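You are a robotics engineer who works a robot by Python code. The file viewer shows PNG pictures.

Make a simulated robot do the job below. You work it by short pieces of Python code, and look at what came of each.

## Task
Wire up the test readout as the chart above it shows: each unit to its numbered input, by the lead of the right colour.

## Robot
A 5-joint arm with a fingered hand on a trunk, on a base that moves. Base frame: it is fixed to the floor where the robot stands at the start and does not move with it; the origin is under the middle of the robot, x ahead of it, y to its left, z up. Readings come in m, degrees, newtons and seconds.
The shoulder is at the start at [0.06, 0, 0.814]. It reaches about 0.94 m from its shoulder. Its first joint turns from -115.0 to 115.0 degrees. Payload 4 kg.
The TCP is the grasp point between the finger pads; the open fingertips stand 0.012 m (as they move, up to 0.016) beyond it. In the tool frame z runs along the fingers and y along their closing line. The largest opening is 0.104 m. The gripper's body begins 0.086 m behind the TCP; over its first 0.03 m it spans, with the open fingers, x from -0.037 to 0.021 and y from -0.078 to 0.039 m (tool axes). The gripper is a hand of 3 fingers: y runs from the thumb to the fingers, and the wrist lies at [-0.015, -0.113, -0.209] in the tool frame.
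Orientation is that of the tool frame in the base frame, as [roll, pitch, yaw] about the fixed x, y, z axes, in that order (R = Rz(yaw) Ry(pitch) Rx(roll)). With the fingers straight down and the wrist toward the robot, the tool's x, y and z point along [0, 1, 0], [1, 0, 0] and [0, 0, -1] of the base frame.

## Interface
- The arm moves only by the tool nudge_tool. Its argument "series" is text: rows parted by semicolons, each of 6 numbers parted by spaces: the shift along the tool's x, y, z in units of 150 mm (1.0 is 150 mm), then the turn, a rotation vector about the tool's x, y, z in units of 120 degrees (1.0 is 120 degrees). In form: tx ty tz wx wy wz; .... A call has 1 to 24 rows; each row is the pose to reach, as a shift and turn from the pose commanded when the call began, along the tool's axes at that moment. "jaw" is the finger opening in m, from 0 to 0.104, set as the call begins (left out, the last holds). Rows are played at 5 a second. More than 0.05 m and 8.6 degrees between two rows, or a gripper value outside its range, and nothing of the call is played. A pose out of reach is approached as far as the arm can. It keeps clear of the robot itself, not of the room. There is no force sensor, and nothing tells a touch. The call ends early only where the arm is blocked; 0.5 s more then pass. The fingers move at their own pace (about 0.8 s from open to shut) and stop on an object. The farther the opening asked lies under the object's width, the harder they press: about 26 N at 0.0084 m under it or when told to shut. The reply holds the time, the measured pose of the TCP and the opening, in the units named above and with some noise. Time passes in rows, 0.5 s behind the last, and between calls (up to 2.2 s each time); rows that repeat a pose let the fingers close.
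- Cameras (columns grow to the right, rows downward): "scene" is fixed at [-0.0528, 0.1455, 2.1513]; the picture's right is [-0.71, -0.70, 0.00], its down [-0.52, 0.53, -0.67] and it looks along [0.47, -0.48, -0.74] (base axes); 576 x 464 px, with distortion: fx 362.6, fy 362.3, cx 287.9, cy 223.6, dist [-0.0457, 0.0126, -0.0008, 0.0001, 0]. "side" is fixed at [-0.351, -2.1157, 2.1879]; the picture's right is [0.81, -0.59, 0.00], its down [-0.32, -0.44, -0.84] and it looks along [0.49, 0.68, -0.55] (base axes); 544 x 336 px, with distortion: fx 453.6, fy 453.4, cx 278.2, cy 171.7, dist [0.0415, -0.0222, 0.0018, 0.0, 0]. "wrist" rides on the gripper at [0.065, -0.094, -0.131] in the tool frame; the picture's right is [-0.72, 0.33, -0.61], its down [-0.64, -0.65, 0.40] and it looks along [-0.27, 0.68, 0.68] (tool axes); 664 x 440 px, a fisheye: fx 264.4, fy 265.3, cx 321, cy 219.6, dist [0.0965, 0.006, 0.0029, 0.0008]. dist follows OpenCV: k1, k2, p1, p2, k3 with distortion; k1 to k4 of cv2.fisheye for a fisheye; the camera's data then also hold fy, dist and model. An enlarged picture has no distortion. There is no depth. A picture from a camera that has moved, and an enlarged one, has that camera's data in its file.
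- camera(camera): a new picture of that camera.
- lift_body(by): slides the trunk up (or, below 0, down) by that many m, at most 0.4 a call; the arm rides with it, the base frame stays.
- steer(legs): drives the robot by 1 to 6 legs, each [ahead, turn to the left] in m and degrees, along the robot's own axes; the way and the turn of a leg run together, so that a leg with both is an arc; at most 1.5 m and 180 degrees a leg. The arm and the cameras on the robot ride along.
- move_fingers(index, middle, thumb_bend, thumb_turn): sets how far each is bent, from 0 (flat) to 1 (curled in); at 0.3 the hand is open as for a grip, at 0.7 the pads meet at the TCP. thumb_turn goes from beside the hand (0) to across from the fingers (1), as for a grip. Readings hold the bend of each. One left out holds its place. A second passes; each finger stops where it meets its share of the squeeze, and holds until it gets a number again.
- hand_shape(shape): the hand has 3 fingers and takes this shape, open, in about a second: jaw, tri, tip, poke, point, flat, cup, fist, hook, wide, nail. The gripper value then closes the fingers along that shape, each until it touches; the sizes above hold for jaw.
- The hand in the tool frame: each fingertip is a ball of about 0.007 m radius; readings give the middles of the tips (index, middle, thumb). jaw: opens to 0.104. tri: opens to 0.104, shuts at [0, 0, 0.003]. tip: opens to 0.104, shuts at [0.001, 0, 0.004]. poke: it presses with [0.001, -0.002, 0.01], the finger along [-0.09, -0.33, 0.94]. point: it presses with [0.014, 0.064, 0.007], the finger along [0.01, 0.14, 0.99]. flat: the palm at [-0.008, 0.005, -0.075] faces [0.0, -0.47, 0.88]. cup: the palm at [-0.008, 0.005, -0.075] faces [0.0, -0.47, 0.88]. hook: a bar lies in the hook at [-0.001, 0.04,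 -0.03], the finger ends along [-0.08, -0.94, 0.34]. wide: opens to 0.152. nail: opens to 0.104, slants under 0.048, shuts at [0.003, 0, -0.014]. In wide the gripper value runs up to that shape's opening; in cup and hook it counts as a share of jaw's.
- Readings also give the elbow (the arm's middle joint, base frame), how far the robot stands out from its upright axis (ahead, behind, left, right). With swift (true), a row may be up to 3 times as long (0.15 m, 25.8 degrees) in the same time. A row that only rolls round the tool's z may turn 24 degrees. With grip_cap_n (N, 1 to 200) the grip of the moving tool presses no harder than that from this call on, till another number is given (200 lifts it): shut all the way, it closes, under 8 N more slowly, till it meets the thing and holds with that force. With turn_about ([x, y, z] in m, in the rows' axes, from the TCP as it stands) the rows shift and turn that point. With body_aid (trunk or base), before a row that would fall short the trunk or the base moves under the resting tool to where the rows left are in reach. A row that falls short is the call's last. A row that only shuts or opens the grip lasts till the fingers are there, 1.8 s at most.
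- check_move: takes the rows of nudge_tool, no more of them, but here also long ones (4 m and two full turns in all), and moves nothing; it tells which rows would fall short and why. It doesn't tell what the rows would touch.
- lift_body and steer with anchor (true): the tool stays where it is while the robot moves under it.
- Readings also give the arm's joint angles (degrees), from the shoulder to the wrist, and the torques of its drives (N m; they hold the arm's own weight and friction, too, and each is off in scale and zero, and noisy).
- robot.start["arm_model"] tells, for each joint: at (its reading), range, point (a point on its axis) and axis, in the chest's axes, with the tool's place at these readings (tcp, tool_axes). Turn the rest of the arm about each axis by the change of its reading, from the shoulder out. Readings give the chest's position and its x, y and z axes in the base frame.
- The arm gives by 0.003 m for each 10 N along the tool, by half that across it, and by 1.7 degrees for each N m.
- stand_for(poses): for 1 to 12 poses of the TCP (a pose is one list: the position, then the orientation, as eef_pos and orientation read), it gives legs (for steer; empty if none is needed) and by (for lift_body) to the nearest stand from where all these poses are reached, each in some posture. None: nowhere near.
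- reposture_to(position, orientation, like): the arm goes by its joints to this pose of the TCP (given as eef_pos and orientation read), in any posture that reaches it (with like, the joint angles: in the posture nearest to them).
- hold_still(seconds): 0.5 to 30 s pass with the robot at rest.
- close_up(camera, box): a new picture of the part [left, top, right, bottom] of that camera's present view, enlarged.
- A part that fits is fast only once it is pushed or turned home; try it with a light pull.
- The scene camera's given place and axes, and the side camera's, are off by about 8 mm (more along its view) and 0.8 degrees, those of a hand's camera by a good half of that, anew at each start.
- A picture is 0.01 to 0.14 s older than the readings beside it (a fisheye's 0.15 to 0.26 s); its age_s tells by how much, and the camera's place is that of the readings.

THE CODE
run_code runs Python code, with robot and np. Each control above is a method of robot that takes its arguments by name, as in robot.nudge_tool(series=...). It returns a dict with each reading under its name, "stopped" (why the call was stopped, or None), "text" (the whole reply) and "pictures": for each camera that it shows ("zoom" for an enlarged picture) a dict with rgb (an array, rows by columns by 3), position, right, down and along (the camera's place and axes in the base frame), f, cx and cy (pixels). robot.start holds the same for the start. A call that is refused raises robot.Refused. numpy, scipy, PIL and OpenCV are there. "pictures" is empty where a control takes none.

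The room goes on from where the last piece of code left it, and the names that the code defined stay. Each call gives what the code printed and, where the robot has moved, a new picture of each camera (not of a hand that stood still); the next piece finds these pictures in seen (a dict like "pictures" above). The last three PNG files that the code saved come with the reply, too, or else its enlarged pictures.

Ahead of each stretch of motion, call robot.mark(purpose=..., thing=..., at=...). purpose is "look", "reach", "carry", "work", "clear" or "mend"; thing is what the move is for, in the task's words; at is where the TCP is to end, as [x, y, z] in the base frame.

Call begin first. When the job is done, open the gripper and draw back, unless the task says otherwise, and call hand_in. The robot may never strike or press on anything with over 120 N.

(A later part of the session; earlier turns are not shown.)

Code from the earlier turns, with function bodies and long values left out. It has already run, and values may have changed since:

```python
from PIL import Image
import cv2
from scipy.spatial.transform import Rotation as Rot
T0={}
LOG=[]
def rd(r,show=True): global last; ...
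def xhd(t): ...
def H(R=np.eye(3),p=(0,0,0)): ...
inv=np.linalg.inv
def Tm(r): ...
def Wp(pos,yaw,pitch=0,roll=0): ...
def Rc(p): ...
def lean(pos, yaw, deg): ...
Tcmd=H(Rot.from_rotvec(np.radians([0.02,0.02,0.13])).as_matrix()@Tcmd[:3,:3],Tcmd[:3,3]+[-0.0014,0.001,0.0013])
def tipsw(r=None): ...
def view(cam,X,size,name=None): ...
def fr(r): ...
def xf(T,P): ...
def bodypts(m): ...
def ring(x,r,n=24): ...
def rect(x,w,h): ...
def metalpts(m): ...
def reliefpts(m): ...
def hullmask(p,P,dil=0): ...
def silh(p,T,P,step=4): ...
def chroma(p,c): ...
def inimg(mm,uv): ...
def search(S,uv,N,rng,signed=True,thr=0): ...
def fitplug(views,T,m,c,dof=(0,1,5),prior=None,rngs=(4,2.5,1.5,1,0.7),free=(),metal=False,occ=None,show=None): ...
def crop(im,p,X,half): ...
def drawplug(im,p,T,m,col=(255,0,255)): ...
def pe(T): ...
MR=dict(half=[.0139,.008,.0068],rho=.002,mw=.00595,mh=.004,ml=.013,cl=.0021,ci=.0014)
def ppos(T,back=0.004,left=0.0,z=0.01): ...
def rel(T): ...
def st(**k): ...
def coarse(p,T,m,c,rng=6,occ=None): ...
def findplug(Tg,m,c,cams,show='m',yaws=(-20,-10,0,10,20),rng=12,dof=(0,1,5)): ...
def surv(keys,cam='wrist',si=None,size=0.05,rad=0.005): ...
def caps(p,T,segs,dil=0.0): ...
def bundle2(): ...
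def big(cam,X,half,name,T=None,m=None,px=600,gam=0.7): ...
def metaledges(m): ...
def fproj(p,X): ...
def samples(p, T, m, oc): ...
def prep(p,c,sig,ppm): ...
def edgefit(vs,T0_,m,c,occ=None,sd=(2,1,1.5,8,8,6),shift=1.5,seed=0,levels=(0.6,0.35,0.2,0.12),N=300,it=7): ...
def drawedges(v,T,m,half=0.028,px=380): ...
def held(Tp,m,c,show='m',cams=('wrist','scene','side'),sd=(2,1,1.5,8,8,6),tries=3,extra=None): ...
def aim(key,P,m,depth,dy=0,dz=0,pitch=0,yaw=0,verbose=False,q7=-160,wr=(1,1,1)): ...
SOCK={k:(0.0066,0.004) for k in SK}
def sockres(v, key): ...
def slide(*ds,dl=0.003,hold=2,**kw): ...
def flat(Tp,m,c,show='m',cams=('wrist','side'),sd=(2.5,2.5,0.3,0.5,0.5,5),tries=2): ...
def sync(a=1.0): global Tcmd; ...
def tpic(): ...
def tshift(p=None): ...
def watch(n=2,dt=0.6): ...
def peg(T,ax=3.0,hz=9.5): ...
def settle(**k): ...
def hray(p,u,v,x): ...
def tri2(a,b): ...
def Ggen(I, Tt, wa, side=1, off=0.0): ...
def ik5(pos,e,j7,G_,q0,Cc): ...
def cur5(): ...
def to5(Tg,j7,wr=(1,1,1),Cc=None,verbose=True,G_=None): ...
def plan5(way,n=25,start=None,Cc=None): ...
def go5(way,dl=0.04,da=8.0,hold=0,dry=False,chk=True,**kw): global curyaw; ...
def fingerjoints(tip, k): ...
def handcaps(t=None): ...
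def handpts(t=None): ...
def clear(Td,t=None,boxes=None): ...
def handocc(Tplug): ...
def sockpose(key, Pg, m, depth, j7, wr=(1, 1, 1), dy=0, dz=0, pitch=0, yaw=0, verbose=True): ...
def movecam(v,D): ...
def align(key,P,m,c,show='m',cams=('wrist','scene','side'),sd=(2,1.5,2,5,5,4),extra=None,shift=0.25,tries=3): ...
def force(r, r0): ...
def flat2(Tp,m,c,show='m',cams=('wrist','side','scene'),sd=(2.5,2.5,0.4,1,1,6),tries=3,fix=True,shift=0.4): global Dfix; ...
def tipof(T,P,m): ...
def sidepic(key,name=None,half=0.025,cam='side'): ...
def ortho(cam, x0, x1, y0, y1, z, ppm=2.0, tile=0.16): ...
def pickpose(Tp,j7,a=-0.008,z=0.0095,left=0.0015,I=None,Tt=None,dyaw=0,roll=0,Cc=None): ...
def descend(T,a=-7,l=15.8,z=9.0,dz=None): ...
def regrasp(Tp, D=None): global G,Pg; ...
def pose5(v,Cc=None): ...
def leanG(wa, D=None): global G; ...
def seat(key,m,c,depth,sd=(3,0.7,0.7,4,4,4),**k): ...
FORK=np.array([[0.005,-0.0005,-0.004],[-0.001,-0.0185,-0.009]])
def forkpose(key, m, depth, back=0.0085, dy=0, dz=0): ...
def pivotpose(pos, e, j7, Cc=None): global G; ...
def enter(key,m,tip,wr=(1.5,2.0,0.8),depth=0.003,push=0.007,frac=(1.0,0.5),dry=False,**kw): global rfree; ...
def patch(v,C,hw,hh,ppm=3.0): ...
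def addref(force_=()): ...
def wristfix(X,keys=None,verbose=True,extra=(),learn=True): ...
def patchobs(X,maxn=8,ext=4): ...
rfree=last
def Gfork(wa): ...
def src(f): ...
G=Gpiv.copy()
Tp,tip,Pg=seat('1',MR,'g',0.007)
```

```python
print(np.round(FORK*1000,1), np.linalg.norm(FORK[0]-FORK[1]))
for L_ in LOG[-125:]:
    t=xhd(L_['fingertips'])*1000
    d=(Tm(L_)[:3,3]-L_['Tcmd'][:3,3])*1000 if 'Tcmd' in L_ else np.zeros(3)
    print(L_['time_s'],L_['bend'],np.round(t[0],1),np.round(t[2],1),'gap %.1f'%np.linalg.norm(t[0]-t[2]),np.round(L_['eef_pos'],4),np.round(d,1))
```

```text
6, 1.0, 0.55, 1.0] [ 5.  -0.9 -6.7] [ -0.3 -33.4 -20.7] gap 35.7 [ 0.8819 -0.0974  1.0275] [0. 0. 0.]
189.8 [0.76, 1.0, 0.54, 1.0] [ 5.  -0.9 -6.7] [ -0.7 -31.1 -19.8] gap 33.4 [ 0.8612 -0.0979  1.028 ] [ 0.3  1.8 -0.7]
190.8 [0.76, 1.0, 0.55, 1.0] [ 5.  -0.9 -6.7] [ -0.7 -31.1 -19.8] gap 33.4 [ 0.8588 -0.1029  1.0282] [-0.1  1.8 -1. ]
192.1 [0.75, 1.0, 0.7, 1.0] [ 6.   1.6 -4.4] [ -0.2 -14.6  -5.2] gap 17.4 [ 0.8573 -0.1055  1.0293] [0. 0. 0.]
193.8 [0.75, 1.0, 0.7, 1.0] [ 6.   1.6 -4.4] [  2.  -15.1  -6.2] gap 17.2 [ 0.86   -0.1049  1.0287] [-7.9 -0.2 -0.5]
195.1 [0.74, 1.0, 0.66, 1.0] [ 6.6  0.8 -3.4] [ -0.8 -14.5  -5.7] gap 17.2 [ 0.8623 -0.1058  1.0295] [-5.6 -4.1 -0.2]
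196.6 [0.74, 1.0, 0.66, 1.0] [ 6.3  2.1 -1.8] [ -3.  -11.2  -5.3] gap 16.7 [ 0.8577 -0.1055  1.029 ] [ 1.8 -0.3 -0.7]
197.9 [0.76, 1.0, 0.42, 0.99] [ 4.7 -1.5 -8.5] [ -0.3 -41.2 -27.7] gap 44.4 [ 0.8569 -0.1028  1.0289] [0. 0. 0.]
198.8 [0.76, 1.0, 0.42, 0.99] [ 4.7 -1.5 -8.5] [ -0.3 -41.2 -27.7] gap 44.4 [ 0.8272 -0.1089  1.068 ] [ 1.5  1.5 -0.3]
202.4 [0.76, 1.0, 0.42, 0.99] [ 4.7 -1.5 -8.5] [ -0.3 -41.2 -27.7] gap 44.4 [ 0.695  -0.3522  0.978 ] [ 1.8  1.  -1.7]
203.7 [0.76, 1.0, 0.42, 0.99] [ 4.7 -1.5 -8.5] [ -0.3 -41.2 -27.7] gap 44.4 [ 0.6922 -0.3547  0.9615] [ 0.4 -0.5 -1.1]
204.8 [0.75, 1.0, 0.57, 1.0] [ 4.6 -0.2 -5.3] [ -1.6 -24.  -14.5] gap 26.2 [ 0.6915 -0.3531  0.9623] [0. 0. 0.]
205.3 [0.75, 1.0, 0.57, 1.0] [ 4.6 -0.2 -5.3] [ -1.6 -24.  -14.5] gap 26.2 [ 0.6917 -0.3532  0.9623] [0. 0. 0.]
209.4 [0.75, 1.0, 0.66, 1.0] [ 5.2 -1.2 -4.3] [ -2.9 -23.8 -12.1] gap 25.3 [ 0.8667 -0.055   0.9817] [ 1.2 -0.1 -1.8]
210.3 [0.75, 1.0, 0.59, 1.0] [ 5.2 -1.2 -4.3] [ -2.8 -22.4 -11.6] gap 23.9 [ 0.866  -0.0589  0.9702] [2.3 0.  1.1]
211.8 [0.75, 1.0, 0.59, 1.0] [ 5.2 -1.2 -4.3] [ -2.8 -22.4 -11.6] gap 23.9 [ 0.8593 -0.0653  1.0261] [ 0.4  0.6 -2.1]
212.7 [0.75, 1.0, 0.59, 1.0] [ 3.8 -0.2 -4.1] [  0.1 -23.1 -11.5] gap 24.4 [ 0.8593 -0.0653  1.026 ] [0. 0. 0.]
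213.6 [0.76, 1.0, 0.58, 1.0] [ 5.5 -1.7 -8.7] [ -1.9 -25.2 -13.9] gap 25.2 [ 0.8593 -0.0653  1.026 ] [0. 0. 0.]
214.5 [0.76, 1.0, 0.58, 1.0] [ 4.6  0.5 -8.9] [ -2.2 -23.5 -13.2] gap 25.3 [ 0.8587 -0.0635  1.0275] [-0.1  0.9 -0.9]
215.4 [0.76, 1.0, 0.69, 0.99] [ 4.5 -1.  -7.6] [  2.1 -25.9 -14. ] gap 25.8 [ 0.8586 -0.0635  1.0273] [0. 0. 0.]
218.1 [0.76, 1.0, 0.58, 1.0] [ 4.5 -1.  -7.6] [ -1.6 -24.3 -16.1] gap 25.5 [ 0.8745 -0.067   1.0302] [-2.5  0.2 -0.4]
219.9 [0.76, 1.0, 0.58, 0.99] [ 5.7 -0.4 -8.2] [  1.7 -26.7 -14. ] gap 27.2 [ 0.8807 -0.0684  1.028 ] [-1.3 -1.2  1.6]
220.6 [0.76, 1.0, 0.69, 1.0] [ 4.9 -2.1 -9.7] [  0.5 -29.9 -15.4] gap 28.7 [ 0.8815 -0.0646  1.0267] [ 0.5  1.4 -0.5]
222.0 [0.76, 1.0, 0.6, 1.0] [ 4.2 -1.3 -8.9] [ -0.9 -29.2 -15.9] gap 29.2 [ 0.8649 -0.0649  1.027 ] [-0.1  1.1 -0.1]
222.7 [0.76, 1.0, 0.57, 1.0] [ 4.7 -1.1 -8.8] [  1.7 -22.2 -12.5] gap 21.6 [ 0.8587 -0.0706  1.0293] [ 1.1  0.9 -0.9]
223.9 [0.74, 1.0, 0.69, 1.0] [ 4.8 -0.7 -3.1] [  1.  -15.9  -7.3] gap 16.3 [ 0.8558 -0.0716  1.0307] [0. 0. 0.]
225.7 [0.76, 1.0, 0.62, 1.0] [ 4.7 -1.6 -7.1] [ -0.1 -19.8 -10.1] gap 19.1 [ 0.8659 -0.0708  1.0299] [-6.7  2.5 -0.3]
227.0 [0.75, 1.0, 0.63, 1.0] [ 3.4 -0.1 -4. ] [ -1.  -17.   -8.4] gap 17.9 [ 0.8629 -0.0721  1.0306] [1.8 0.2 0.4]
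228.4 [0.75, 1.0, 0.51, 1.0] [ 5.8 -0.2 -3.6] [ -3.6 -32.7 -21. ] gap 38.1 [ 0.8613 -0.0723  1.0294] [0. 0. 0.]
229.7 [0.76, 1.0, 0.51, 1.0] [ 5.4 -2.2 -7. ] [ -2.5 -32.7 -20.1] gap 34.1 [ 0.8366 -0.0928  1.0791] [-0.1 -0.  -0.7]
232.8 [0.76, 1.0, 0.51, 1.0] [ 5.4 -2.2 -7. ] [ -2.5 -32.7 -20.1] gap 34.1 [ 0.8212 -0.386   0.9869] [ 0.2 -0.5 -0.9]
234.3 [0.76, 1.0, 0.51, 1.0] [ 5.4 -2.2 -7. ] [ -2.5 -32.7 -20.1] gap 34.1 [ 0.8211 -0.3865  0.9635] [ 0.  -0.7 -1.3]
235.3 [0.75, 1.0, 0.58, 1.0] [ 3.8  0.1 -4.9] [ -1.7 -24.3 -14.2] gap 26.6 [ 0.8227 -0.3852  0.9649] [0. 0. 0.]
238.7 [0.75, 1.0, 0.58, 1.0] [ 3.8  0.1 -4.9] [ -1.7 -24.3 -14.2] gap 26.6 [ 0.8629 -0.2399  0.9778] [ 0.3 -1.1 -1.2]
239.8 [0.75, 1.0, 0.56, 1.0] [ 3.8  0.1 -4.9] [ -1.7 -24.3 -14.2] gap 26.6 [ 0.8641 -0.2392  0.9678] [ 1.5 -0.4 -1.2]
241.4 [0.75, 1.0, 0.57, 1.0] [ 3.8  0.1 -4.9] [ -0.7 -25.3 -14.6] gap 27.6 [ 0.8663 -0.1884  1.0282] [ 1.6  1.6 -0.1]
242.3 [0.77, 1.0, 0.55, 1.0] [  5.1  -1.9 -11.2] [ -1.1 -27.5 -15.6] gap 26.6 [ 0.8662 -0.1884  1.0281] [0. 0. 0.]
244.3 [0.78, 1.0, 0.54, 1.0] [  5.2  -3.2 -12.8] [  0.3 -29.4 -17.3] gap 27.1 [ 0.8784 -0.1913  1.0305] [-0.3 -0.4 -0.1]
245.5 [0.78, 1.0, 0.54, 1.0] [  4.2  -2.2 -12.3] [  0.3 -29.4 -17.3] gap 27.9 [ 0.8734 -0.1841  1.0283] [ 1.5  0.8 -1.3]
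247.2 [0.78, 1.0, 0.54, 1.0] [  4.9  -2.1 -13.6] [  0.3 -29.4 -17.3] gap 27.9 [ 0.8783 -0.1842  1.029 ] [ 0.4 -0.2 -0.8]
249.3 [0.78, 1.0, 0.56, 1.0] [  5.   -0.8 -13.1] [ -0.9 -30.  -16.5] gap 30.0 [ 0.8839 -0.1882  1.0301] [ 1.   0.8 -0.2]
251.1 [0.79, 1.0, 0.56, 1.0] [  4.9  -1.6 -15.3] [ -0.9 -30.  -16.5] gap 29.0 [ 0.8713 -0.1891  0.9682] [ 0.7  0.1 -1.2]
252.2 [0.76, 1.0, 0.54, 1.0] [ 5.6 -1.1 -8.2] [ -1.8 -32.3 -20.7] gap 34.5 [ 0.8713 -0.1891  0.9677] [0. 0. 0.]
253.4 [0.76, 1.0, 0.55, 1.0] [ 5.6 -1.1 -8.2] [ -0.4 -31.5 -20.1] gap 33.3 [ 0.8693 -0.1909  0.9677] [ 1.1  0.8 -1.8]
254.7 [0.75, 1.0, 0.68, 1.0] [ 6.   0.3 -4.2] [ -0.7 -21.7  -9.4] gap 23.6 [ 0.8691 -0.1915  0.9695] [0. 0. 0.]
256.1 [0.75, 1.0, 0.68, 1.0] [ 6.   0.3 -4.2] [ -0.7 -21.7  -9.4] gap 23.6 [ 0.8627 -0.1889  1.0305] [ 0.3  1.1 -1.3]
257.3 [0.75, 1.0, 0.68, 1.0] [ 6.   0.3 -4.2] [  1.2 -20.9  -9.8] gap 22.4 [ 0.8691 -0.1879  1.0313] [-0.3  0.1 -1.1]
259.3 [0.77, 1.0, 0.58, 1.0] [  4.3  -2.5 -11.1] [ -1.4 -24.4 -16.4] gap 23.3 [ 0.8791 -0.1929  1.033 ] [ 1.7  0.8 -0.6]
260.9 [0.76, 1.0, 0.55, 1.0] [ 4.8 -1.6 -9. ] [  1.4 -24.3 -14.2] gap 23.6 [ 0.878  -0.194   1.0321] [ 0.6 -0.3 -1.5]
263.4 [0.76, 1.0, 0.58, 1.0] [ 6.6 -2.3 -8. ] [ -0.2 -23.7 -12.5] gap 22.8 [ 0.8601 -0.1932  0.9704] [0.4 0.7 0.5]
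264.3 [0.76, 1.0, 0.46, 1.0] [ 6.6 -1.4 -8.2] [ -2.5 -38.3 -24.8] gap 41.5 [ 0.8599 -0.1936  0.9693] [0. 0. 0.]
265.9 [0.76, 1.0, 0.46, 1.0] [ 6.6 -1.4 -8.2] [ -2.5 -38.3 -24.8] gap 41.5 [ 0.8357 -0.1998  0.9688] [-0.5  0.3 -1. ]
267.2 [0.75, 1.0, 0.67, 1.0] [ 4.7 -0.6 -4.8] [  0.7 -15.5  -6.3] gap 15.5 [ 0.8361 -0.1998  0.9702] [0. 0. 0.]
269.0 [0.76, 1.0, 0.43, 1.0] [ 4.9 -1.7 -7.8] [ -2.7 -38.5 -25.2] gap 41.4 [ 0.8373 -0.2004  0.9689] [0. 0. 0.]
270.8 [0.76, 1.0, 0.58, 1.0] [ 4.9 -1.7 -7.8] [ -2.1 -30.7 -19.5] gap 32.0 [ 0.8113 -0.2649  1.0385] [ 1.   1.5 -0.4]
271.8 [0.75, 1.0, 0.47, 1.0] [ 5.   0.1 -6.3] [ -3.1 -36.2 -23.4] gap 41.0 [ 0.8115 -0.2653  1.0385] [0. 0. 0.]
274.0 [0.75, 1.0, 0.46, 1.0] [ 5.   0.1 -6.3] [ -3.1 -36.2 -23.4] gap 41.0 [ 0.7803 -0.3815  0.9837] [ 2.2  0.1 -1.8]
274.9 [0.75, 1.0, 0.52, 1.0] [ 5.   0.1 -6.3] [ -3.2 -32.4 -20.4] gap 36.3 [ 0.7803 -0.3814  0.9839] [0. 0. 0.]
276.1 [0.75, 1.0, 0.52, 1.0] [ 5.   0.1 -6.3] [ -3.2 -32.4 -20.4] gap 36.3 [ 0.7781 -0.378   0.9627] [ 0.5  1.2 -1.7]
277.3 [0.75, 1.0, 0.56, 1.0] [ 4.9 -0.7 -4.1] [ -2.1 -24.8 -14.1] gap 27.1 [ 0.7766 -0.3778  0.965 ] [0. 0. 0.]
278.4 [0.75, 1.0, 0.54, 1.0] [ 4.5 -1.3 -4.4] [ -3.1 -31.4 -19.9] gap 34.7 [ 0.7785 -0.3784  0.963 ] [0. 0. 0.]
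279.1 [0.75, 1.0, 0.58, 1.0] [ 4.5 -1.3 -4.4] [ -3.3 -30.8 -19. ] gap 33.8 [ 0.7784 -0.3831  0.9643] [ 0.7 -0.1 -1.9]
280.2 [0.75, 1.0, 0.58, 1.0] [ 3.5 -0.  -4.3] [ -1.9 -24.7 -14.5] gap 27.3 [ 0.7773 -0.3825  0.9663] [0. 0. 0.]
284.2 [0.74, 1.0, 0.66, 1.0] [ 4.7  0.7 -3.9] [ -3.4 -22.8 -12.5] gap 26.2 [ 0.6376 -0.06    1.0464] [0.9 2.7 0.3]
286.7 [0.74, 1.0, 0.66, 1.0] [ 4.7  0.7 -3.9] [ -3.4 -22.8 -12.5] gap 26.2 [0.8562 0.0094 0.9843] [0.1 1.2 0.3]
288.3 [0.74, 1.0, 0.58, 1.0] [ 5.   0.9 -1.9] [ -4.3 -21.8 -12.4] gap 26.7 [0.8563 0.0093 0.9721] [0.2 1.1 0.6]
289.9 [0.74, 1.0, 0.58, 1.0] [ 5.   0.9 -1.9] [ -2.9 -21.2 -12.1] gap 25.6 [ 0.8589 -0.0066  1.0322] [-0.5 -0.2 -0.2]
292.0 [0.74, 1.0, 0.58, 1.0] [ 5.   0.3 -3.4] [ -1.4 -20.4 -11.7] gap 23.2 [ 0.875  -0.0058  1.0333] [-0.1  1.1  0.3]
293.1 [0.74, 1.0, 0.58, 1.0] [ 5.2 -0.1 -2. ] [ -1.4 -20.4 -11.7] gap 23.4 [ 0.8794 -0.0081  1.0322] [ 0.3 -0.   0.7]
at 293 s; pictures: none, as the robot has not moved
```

```python
Tp_=Tm(last)@G@Pg
Gold=G.copy(); Pgold=Pg.copy()
regrasp(Tp_)
c5=cur5(); print(c5,pe(Tcmd@G))
from scipy.optimize import brentq
for e in (41,36,32,28,24):
    j=brentq(lambda j:pe(pose5([*c5[:3],e,j])@G)[5]*0+(pose5([*c5[:3],e,j])@G)[2,1]-(Tcmd@G)[2,1],-90,-30)
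    T=pose5([*c5[:3],e,j]); l=(T@G)[:3,1]
    print(e,round(j,1),'pinch line yaw %.1f'%np.degrees(np.arctan2(-l[0],l[1])),clear([T]),clear([H(p=[0.005,0,0])@T])['panel'], 'cam z',np.round(xf(T,[0.065,-0.094,-0.131]),3))
```

```text
w in plug frame [ 0.678  0.325 -0.659] pinch a,u [2.2 1.1]
[  0.8729  -0.0192   1.0302  40.9779 -54.3582] [ 0.8729 -0.0192  1.0302 -1.9     0.3     1.2   ]
41 -53.8 pinch line yaw -2.7 {'panel': (np.float64(3.2), 'mid1', 0), 'board': (np.float64(49.2), 'mid1', 0), 'mat': (np.float64(62.0), 'idxtip', 0)} (np.float64(-1.8), 'mid1', 0) cam z [[ 0.721 -0.033  1.099]]
36 -56.9 pinch line yaw -0.5 {'panel': (np.float64(7.6), 'mid1', 0), 'board': (np.float64(53.6), 'mid1', 0), 'mat': (np.float64(62.0), 'idxtip', 0)} (np.float64(2.6), 'mid1', 0) cam z [[ 0.716 -0.038  1.084]]
32 -59.0 pinch line yaw 0.9 {'panel': (np.float64(10.9), 'mid1', 0), 'board': (np.float64(56.9), 'mid1', 0), 'mat': (np.float64(62.1), 'idxtip', 0)} (np.float64(5.9), 'mid1', 0) cam z [[ 0.713 -0.042  1.072]]
28 -61.0 pinch line yaw 2.0 {'panel': (np.float64(11.6), 'thumbtip', 0), 'board': (np.float64(57.6), 'thumbtip', 0), 'mat': (np.float64(62.2), 'idxtip', 0)} (np.float64(6.6), 'thumbtip', 0) cam z [[ 0.71  -0.045  1.06 ]]
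24 -62.8 pinch line yaw 3.0 {'panel': (np.float64(11.5), 'thumbtip', 0), 'board': (np.float64(57.5), 'thumbtip', 0), 'mat': (np.float64(62.1), 'thumbtip', 0)} (np.float64(6.5), 'thumbtip', 0) cam z [[ 0.709 -0.048  1.048]]
at 293 s; pictures: none, as the robot has not moved
```

```python
v=np.r_[c5[:3]+[-0.0003,-0.0004,0.0003],34,-58]
go5([v],da=3.5,chk=False,grip_cap_n=20)
st(index=0.765,thumb_bend=0.67)
rfree=last
Tp,tip,Pg=seat('1',MR,'g',0.0036)
```

```text
clear mm {'panel': (np.float64(3.6), 'mid1', 0), 'board': (np.float64(49.6), 'mid1', 0), 'mat': (np.float64(61.9), 'idxtip', 0)}
t 294.2 meas-cmd mm [-0.3  0.1 -0.5] deg [ 0.09 -0.05 -0.16] q [-51.9  44.6  93.6 -14.4 -57.9] tau [  0.41 -21.22  -7.97  -1.25  -0.05] chest z 1.214
295.0 [0.75, 1.0, 0.68, 1.0] 0.0099 [[5.7, 0.5, -5.5], [-9.6, 29.1, -51.1], [-2.5, -22.9, -11.1]] None
    [  1.61 -19.78  -7.1   -0.95  -0.02]
wristfix [-2.44  0.34 -0.16 -0.06 -0.1   0.06] HAND(0.0,-0.2) EDGE(-0.4,0.1) X(0.2,0.0)
tip-socket mm [ 3.9 -0.3 -0.5] ypr [ 1.6 -0.1  1.2] score 56/237 in G [-0.0022 -0.0022  0.0003  1.3     7.7     0.1   ] others [(56, [3.9, -0.3, -0.5], [1.6, -0.1, 1.2]), (56, [3.9, -0.3, -0.5], [1.6, -0.1, 1.2])]
 tips in plug frame [[0.3, 13.8, 1.1], [-26.5, 21.1, 49.7], [2.5, -11.5, 0.2]] (np.float64(8.7), 'mid1', 0)
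at 295 s; pictures: scene, wrist, side, m.png
```

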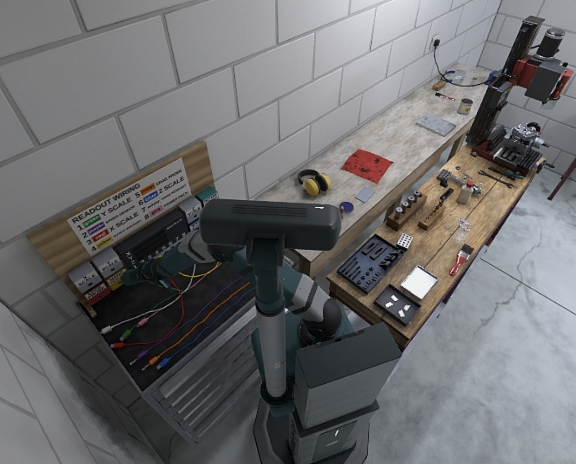

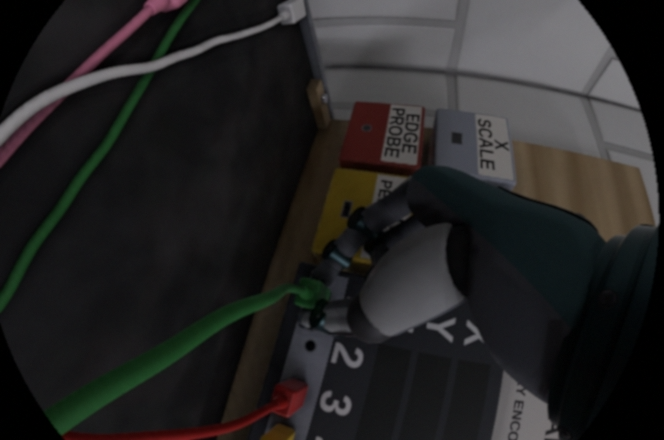

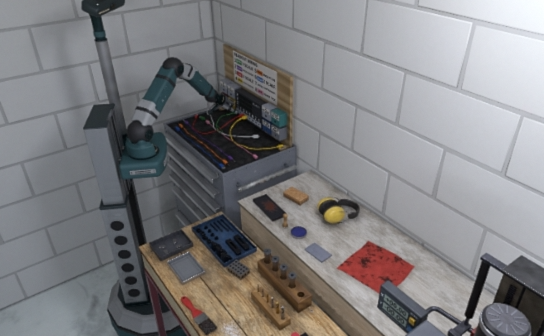

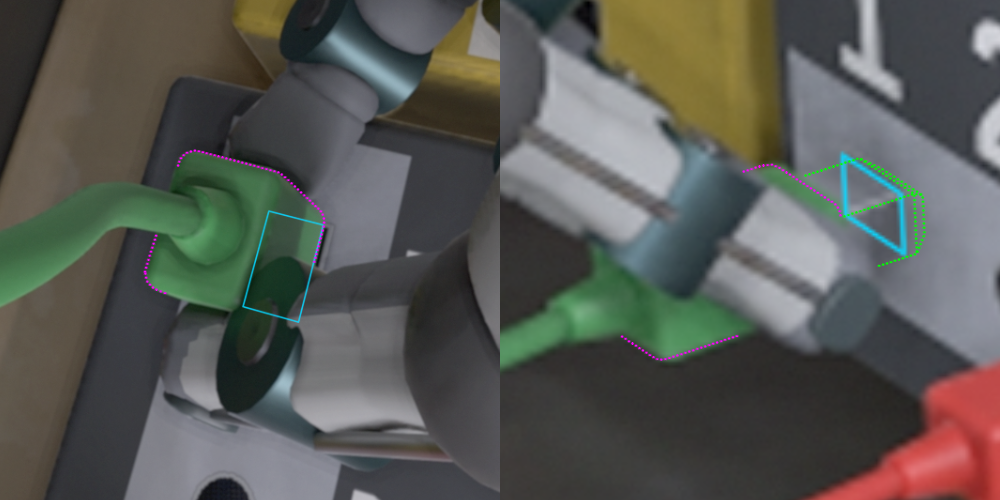

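```python
slide([0.002,0.0006,0.0004],[0.0045,0,0],dl=0.0022,hold=1); fr(last); print(force(last,rfree))
Tp,tip,Pg=seat('1',MR,'g',0.007)
```

```text
t 296.5 meas-cmd mm [-1.6  1.1  1.1] deg [ 0.05 -0.14 -0.16] q [-51.8  45.3  92.2 -13.6 -58. ] tau [  2.91 -18.91  -7.35  -1.19  -0.08] chest z 1.2134
296.5 [0.75, 1.0, 0.68, 1.0] 0.0091 [[8.4, -1.2, -5.4], [-9.6, 29.1, -51.1], [-1.5, -22.1, -10.8]] None
[-4.2  0.3  2.3]
wristfix [-2.61  0.93 -1.7  -0.04 -0.14  0.07] 2(-0.1,-0.0) HAND(0.2,-0.1) EDGE(-0.5,0.1) X(0.2,-0.0)
Traceback (most recent call last):
  File "code100", line 46, in align
    T,sc,tot=edgefit(vs,Tp,m,c,oc,sd,shift=shift,seed=s); R.append((sc,T,tot,[(v['cx'],v['cy']) for v in vs]))
             ~~~~~~~^^^^^^^^^^^^^^^^^^^^^^^^^^^^^^^^^^^^
  File "code56", line 52, in edgefit
    Gs=[prep(v,c,lv,v['ppm']) for v in vs]; setshift(mu); Ss=[samples(v,pose(mu),m,v['oc']) for v in vs]; setshift(mu*0)
                                                              ~~~~~~~^^^^^^^^^^^^^^^^^^^^^^
  File "code56", line 33, in samples
    ok=~inimg(ex,fproj(p,xf(T,X))); out.append((X[ok],t[ok],k[ok]))
                         ~~^^^^^
  File "code35", line 7, in xf
    def xf(T,P): return np.atleast_2d(P)@T[:3,:3].T+T[:3,3]
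                        ~~~~~~~~~~~~~~~~^~~~~~~~~~~
ValueError: matmul: Input operand 1 has a mismatch in its core dimension 0, with gufunc signature (n?,k),(k,m?)->(n?,m?) (size 3 is different from 0)
at 297 s; pictures: scene, wrist, side, 2735_zoom.png, 2737_zoom.png, 2739_zoom.png
```

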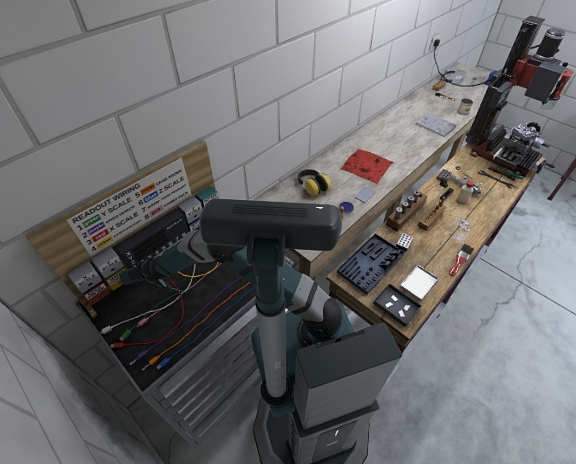

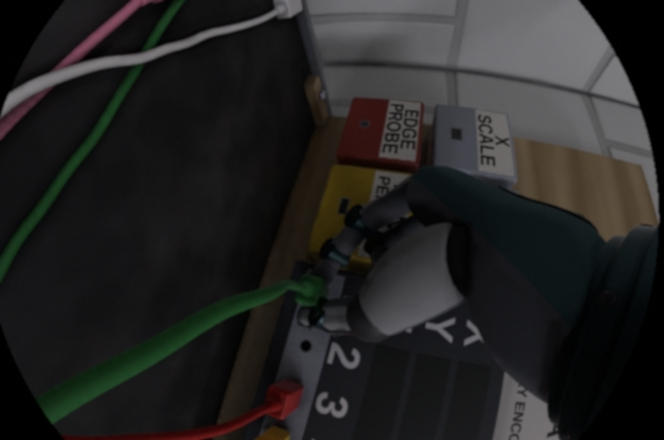

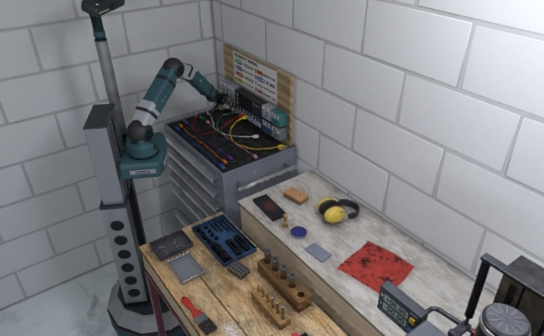

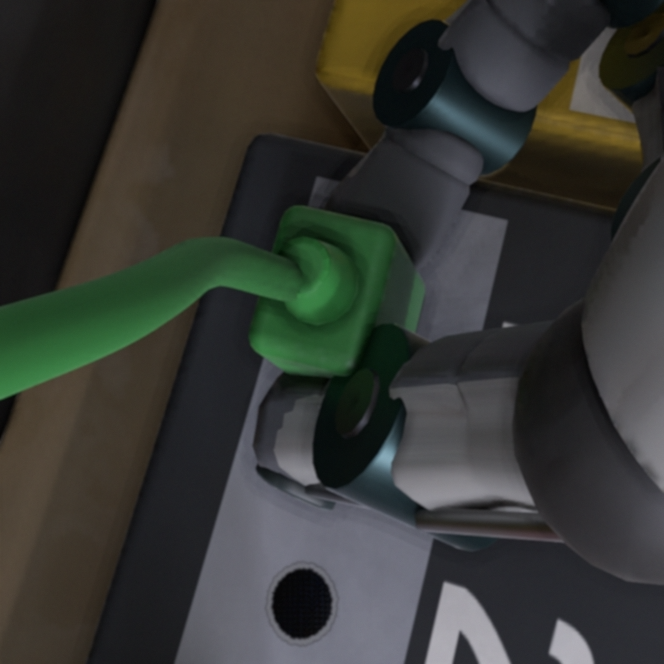

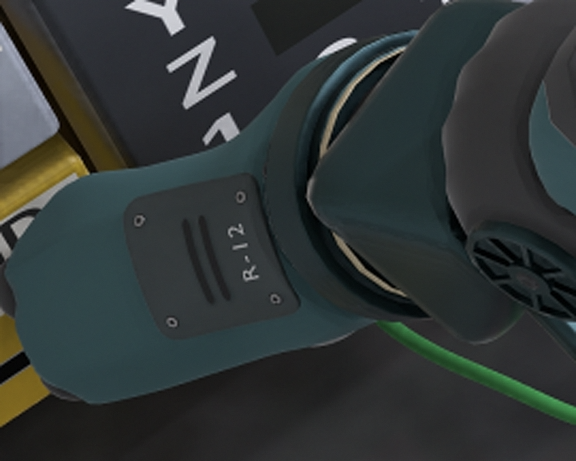

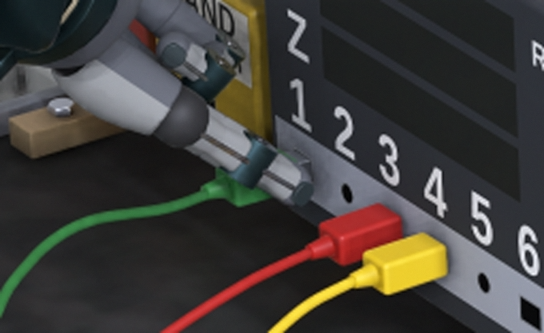

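```python
def xf(T,P):
    P=np.asarray(P,float)
    if P.size==0: return np.zeros((0,3))
    return np.atleast_2d(P)@T[:3,:3].T+T[:3,3]
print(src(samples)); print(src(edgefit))
try:
    Tp,tip,Pg=seat('1',MR,'g',0.006)
except Exception as e:
    import traceback; traceback.print_exc()
```

```text
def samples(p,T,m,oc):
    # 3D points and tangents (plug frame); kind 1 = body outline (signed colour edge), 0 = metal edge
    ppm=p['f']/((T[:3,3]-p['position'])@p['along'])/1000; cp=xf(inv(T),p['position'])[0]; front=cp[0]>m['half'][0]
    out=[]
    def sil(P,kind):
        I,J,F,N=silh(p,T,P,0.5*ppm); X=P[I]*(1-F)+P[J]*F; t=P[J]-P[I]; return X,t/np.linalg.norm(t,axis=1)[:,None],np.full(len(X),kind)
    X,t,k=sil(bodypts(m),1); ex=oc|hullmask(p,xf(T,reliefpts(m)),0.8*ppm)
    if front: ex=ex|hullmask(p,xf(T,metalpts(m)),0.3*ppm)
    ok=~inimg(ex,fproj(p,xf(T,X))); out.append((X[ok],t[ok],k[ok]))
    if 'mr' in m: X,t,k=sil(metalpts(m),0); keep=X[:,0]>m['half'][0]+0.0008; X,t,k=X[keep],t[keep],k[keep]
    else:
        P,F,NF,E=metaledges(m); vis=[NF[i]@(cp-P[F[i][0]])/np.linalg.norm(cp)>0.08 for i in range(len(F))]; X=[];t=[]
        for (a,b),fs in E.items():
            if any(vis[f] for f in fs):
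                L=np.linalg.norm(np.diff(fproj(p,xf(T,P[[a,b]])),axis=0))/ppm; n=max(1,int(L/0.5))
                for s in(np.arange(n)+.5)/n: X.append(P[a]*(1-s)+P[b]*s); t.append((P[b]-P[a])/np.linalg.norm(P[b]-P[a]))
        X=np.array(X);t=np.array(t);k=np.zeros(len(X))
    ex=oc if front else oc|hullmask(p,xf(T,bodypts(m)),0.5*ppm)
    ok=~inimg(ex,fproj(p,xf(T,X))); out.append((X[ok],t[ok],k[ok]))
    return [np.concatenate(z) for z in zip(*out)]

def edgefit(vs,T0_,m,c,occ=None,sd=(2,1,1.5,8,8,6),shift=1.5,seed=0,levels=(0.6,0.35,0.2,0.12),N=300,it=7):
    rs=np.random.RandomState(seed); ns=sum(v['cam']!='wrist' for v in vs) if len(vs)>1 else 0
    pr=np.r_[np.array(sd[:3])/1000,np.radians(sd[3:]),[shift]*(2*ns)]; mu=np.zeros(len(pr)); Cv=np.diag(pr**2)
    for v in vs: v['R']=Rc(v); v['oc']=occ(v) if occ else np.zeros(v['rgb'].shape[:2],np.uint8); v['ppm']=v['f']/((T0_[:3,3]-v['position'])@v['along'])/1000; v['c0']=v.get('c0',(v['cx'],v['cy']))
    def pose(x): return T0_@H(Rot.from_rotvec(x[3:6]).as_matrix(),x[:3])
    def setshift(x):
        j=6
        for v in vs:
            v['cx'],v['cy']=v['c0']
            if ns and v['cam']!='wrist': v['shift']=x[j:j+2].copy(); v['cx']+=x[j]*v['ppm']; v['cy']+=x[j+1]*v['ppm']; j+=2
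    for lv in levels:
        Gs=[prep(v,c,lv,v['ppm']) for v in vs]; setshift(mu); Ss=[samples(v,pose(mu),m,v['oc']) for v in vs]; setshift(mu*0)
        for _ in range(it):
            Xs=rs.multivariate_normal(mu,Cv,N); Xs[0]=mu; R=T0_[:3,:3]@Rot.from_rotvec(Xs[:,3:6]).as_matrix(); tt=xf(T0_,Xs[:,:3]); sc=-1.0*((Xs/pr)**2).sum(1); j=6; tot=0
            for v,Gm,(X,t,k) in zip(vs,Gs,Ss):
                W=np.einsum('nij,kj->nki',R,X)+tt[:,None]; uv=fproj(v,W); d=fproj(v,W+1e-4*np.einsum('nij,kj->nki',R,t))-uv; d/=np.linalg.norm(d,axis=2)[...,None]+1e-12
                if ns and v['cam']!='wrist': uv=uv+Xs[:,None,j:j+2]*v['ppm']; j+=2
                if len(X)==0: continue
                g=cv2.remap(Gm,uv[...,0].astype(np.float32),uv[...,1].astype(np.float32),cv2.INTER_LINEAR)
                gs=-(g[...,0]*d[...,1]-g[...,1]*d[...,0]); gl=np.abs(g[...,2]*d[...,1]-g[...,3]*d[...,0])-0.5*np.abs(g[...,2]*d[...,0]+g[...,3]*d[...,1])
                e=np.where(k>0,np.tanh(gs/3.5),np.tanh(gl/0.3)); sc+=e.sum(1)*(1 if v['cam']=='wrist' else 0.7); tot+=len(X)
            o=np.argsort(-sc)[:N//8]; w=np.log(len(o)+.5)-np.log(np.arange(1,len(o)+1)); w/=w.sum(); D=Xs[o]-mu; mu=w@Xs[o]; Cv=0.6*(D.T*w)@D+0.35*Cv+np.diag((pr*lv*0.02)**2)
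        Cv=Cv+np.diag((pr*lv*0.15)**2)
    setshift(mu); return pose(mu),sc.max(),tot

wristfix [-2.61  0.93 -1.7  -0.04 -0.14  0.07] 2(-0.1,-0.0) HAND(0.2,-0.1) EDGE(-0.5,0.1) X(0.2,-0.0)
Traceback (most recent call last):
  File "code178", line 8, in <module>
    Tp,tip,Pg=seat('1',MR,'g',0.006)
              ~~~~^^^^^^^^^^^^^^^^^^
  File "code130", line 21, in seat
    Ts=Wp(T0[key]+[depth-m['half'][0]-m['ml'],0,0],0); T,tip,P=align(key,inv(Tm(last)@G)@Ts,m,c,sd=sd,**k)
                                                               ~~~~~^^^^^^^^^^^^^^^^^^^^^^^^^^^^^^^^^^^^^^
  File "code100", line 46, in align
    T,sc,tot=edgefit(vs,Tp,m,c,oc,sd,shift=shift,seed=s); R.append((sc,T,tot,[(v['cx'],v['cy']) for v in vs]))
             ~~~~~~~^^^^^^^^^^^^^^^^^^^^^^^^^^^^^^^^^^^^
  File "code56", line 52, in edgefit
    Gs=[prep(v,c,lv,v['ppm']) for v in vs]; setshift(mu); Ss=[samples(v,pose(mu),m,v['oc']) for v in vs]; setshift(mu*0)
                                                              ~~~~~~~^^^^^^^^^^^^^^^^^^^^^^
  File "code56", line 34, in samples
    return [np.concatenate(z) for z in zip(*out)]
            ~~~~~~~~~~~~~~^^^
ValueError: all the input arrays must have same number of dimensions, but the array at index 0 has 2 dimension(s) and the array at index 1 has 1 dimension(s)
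at 297 s; pictures: 2764_zoom.png, 2766_zoom.png, 2768_zoom.png
```

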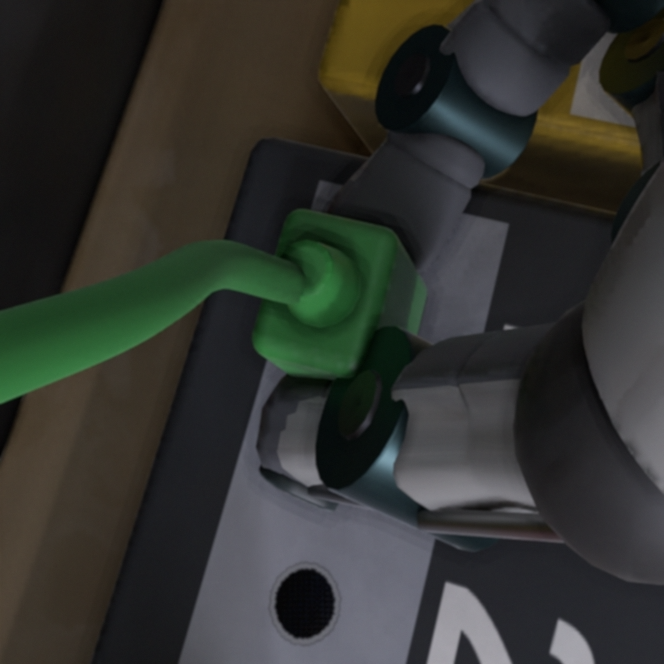

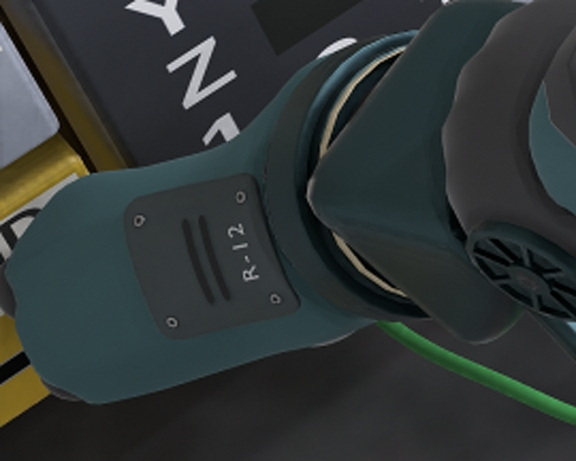

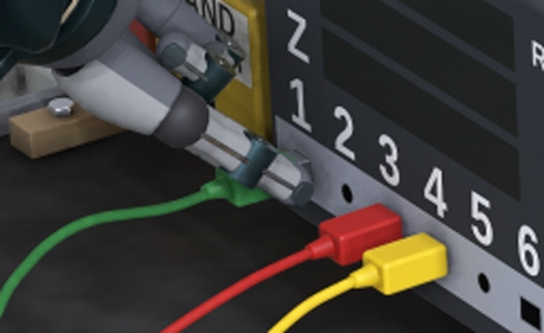

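```python
exec(src(samples).replace("X=np.array(X);t=np.array(t);","X=np.array(X).reshape(-1,3);t=np.array(t).reshape(-1,3);"),globals())
Tp,tip,Pg=seat('1',MR,'g',0.006)
```

```text
wristfix [-2.61  0.93 -1.7  -0.04 -0.14  0.07] 2(-0.1,-0.0) HAND(0.2,-0.1) EDGE(-0.5,0.1) X(0.2,-0.0)
tip-socket mm [13.6  0.1 -1.1] ypr [-3.2  0.2 -1.7] score 35/257 in G [ 0.0036 -0.001  -0.0017 -3.3     7.8    -3.4   ] others [(28, [5.6, 3.4, -4.6], [4.1, 9.4, -0.1]), (28, [5.6, 3.5, -4.6], [4.2, 9.4, -0.1])]
 tips in plug frame [[-8.3, 11.4, 0.1], [-34.2, 14.9, 51.5], [-3.0, -11.7, 0.2]] (np.float64(4.7), 'mid1', 0)
at 297 s; pictures: m.png
```

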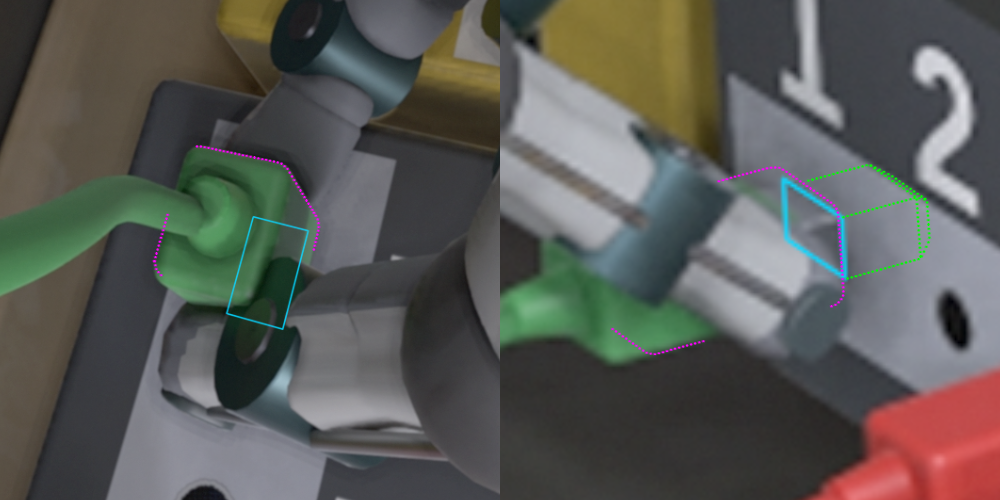

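```python
PIV=np.zeros(3); XMAX=9.0
def samples(p,T,m,oc):
    ppm=p['f']/((T[:3,3]-p['position'])@p['along'])/1000; cp=xf(inv(T),p['position'])[0]; front=cp[0]>m['half'][0]
    out=[]
    def sil(P,kind):
        I,J,F,N=silh(p,T,P,0.5*ppm); X=P[I]*(1-F)+P[J]*F; t=P[J]-P[I]; return X,t/np.linalg.norm(t,axis=1)[:,None],np.full(len(X),kind)
    X,t,k=sil(bodypts(m),1); ex=oc|hullmask(p,xf(T,reliefpts(m)),0.8*ppm)
    if front: ex=ex|hullmask(p,xf(T,metalpts(m)),0.3*ppm)
    ok=~inimg(ex,fproj(p,xf(T,X))); out.append((X[ok],t[ok],k[ok]))
    if 'mr' in m: X,t,k=sil(metalpts(m),0); keep=X[:,0]>m['half'][0]+0.0008; X,t,k=X[keep],t[keep],k[keep]
    else:
        P,F,NF,E=metaledges(m); vis=[NF[i]@(cp-P[F[i][0]])/np.linalg.norm(cp)>0.08 for i in range(len(F))]; X=[];t=[]
        for (a,b),fs in E.items():
            if any(vis[f] for f in fs):
                L=np.linalg.norm(np.diff(fproj(p,xf(T,P[[a,b]])),axis=0))/ppm; n=max(1,int(L/0.5))
                for s in(np.arange(n)+.5)/n: X.append(P[a]*(1-s)+P[b]*s); t.append((P[b]-P[a])/np.linalg.norm(P[b]-P[a]))
        X=np.array(X).reshape(-1,3);t=np.array(t).reshape(-1,3);k=np.zeros(len(X))
    ex=oc if front else oc|hullmask(p,xf(T,bodypts(m)),0.5*ppm)
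    if len(X):
        ok=~inimg(ex,fproj(p,xf(T,X)))&(xf(T,X)[:,0]<XMAX); out.append((X[ok],t[ok],k[ok]))
    return [np.concatenate(z) for z in zip(*out)]
def edgefit(vs,T0_,m,c,occ=None,sd=(2,1,1.5,8,8,6),shift=1.5,seed=0,levels=(0.6,0.35,0.2,0.12),N=300,it=7):
    rs=np.random.RandomState(seed); ns=sum(v['cam']!='wrist' for v in vs) if len(vs)>1 else 0
    pr=np.r_[np.array(sd[:3])/1000,np.radians(sd[3:]),[shift]*(2*ns)]; mu=np.zeros(len(pr)); Cv=np.diag(pr**2)
    for v in vs: v['R']=Rc(v); v['oc']=occ(v) if occ else np.zeros(v['rgb'].shape[:2],np.uint8); v['ppm']=v['f']/((T0_[:3,3]-v['position'])@v['along'])/1000; v['c0']=v.get('c0',(v['cx'],v['cy']))
    def pose(x):
        R=Rot.from_rotvec(x[3:6]).as_matrix(); return T0_@H(R,PIV+R@([x[0],0,0]-PIV)+[0,x[1],x[2]])
    def setshift(x):
        j=6
        for v in vs:
            v['cx'],v['cy']=v['c0']
            if ns and v['cam']!='wrist': v['shift']=x[j:j+2].copy(); v['cx']+=x[j]*v['ppm']; v['cy']+=x[j+1]*v['ppm']; j+=2
    for lv in levels:
        Gs=[prep(v,c,lv,v['ppm']) for v in vs]; setshift(mu); Ss=[samples(v,pose(mu),m,v['oc']) for v in vs]; setshift(mu*0)
        for _ in range(it):
            Xs=rs.multivariate_normal(mu,Cv,N); Xs[0]=mu; Rl=Rot.from_rotvec(Xs[:,3:6]).as_matrix(); R=T0_[:3,:3]@Rl
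            tt=xf(T0_,PIV+np.einsum('nij,nj->ni',Rl,Xs[:,:3]*[1,0,0]-PIV)+Xs[:,:3]*[0,1,1]); sc=-1.0*((Xs/pr)**2).sum(1); j=6; tot=0
            for v,Gm,(X,t,k) in zip(vs,Gs,Ss):
                if len(X)==0:
                    if ns and v['cam']!='wrist': j+=2
                    continue
                W=np.einsum('nij,kj->nki',R,X)+tt[:,None]; uv=fproj(v,W); d=fproj(v,W+1e-4*np.einsum('nij,kj->nki',R,t))-uv; d/=np.linalg.norm(d,axis=2)[...,None]+1e-12
                if ns and v['cam']!='wrist': uv=uv+Xs[:,None,j:j+2]*v['ppm']; j+=2
                g=cv2.remap(Gm,uv[...,0].astype(np.float32),uv[...,1].astype(np.float32),cv2.INTER_LINEAR)
                gs=-(g[...,0]*d[...,1]-g[...,1]*d[...,0]); gl=np.abs(g[...,2]*d[...,1]-g[...,3]*d[...,0])-0.5*np.abs(g[...,2]*d[...,0]+g[...,3]*d[...,1])
                e=np.where(k>0,np.tanh(gs/3.5),np.tanh(gl/0.3)); sc+=e.sum(1)*(1 if v['cam']=='wrist' else 0.7); tot+=len(X)
            o=np.argsort(-sc)[:N//8]; w=np.log(len(o)+.5)-np.log(np.arange(1,len(o)+1)); w/=w.sum(); D=Xs[o]-mu; mu=w@Xs[o]; Cv=0.6*(D.T*w)@D+0.35*Cv+np.diag((pr*lv*0.02)**2)
        Cv=Cv+np.diag((pr*lv*0.15)**2)
    setshift(mu); return pose(mu),sc.max(),tot
def seat(key,m,c,depth,sd=(2.5,0.35,0.35,2.5,3,3),roll=0,**k):
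    global PIV,XMAX
    Ts=Wp(T0[key]+[depth-m['half'][0]-m['ml'],0,0],0,0,roll); PIV=np.array([m['half'][0]+m['ml']-depth*0.6,0,0]); XMAX=T0[key][0]-0.0005
    try: T,tip,P=align(key,inv(Tm(last)@G)@Ts,m,c,sd=sd,absolute=True,**k)
    finally: PIV=np.zeros(3); XMAX=9.0
    print(' tips in plug frame',np.round(xf(inv(P)@inv(G),np.array(last['fingertips']))*1000,1).tolist(),clear([Tm(last)])['panel']); return T,tip,P
def align(key,P,m,c,show='m',cams=('wrist','scene','side'),sd=(2,1.5,2,5,5,4),extra=None,shift=0.25,tries=3,absolute=False):
    global Dfix
    Tp=Tm(last)@G@P; D=wristfix(Tp[:3,3]); occ0=handocc(Tp); vs=[]; Dfix=D
    for cm in cams:
        v=view(cm,xf(Tp,[0.008,0,0])[0],(0.075 if cm=='wrist' else 0.06)+(0.03 if m['ml']>0.02 else 0))
        if v is None: continue
        v['oc0']=occ0(v)
        if cm!='wrist':
            bm=hullmask(v,xf(Tp,bodypts(m))); fr_=((chroma(v,c)>(100 if c=='w' else 22))&(hullmask(v,xf(Tp,bodypts(m)),6)>0)).sum()/max(bm.sum(),1)
            if fr_<0.1: continue
        else: v=movecam(v,D)
        vs.append(v)
    if not absolute: Tp=D@Tp
    oc=(lambda p:p['oc0']) if extra is None else (lambda p: p['oc0']|extra(p))
    R=[]
    for s in range(tries):
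        T,sc,tot=edgefit(vs,Tp,m,c,oc,sd,shift=shift,seed=s); R.append((sc,T,tot,[(v['cx'],v['cy']) for v in vs]))
    R.sort(key=lambda z:-z[0]); sc,T,tot,sh=R[0]
    for v,q in zip(vs,sh): v['cx'],v['cy']=q
    tp=lambda T: xf(T,[m['half'][0]+m['ml'],0,0])[0]-T0[key]; tip=tp(T); Pn=inv(D@Tm(last)@G)@T
    print('tip-socket mm',np.round(tip*1000,1),'ypr',pe(T)[3:],'score %.0f/%d'%(sc,tot),'in G',pe(Pn),'others',[(round(z[0]),np.round(tp(z[1])*1000,1).tolist(),pe(z[1])[3:].tolist()) for z in R[1:] if np.linalg.norm(z[1]-T)>0.01])
    ims=[]
    for v in vs:
        v2=dict(v); im=v['rgb'].copy(); w,h=SOCK[key]; t=np.arange(24)*2*np.pi/24
        Pq=np.c_[0*t,w*np.cos(t),h*np.sin(t)] if w==h else np.array([[0,w,h],[0,-w,h],[0,-w,-h],[0,w,-h]])
        cv2.polylines(im,[(fproj(v,T0[key]+Pq)*8).astype(np.int32)],True,(0,200,255),1,cv2.LINE_AA,3); v2['rgb']=im
        ims.append(drawedges(v2,T,m,half=0.03+(0.012 if m['ml']>0.02 else 0),px=500 if len(vs)<3 else 400))
    if show: Image.fromarray(np.hstack(ims)).save(show+'.png')
    return T,tip,Pn
Tp,tip,Pg=seat('1',MR,'g',0.006)
```

```text
wristfix [-2.61  0.93 -1.7  -0.04 -0.14  0.07] 2(-0.1,-0.0) HAND(0.2,-0.1) EDGE(-0.5,0.1) X(0.2,-0.0)
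tip-socket mm [ 7.3 -0.3 -0.5] ypr [-1.9  2.4 -0.9] score 37/133 in G [-0.0024 -0.0019  0.0008 -2.1    10.     -2.3   ] others []
 tips in plug frame [[-1.7, 12.8, -1.7], [-29.4, 17.6, 48.6], [3.0, -10.5, -1.1]] (np.float64(4.7), 'mid1', 0)
at 297 s; pictures: m.png
```

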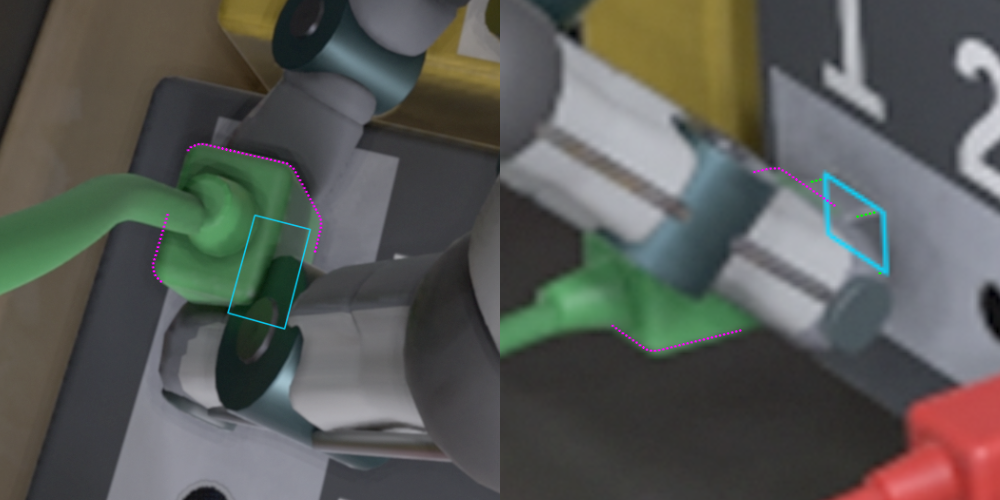

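```python
slide([0.002,-0.0004,-0.0008],dl=0.0025,hold=0)
st(index=0.752,thumb_bend=0.48)
vf=forkpose('1',MR,0.008); c5=cur5(); print(np.round(c5,4),np.round(vf,4))
tw=xf(Dfix,tipsw()); print('tips now',np.round((tw-T0['1'])*1000,1))
Tp,tip,Pg=seat('1',MR,'g',0.008)
```

```text
t 297.0 meas-cmd mm [-1.3  2.5  0. ] deg [ 0.05 -0.14 -0.16] q [-51.8  45.6  91.8 -13.5 -58. ] tau [  4.64 -20.51  -8.4   -1.46  -0.27] chest z 1.2133
298.3 [0.75, 1.0, 0.43, 1.0] 0.0264 [[5.1, -0.4, -6.3], [-9.6, 29.1, -51.1], [-3.4, -36.2, -24.8]] None
    [  1.1  -20.11  -6.93  -0.85   0.01]
fork tips from rear face [[-9.2, 9.8, 0.7], [-7.9, -9.8, -0.7]] dj 2
[  0.8811  -0.0194   1.0301  33.9683 -58.1623] [  0.8505  -0.0207   1.0301  33.9683 -56.1623]
tips now [[-14.3  12.   -0.2]
 [-41.2  19.1  47.9]
 [-20.2 -28.8   0.4]]
wristfix [-2.01 -0.35  0.08 -0.23 -0.37  0.25] HAND(-0.0,0.0) EDGE(-0.1,0.1) X(0.1,-0.1)
tip-socket mm [7.6 0.3 0. ] ypr [ 6.9 -0.7 -0.9] score 22/188 in G [-0.0077 -0.0034  0.001   6.8     7.4    -0.9   ] others []
 tips in plug frame [[7.0, 12.9, 2.0], [-18.4, 22.6, 50.5], [-3.6, -26.8, 2.2]] (np.float64(-0.5), 'mid1', 0)
at 299 s; pictures: scene, wrist, side, m.png
```

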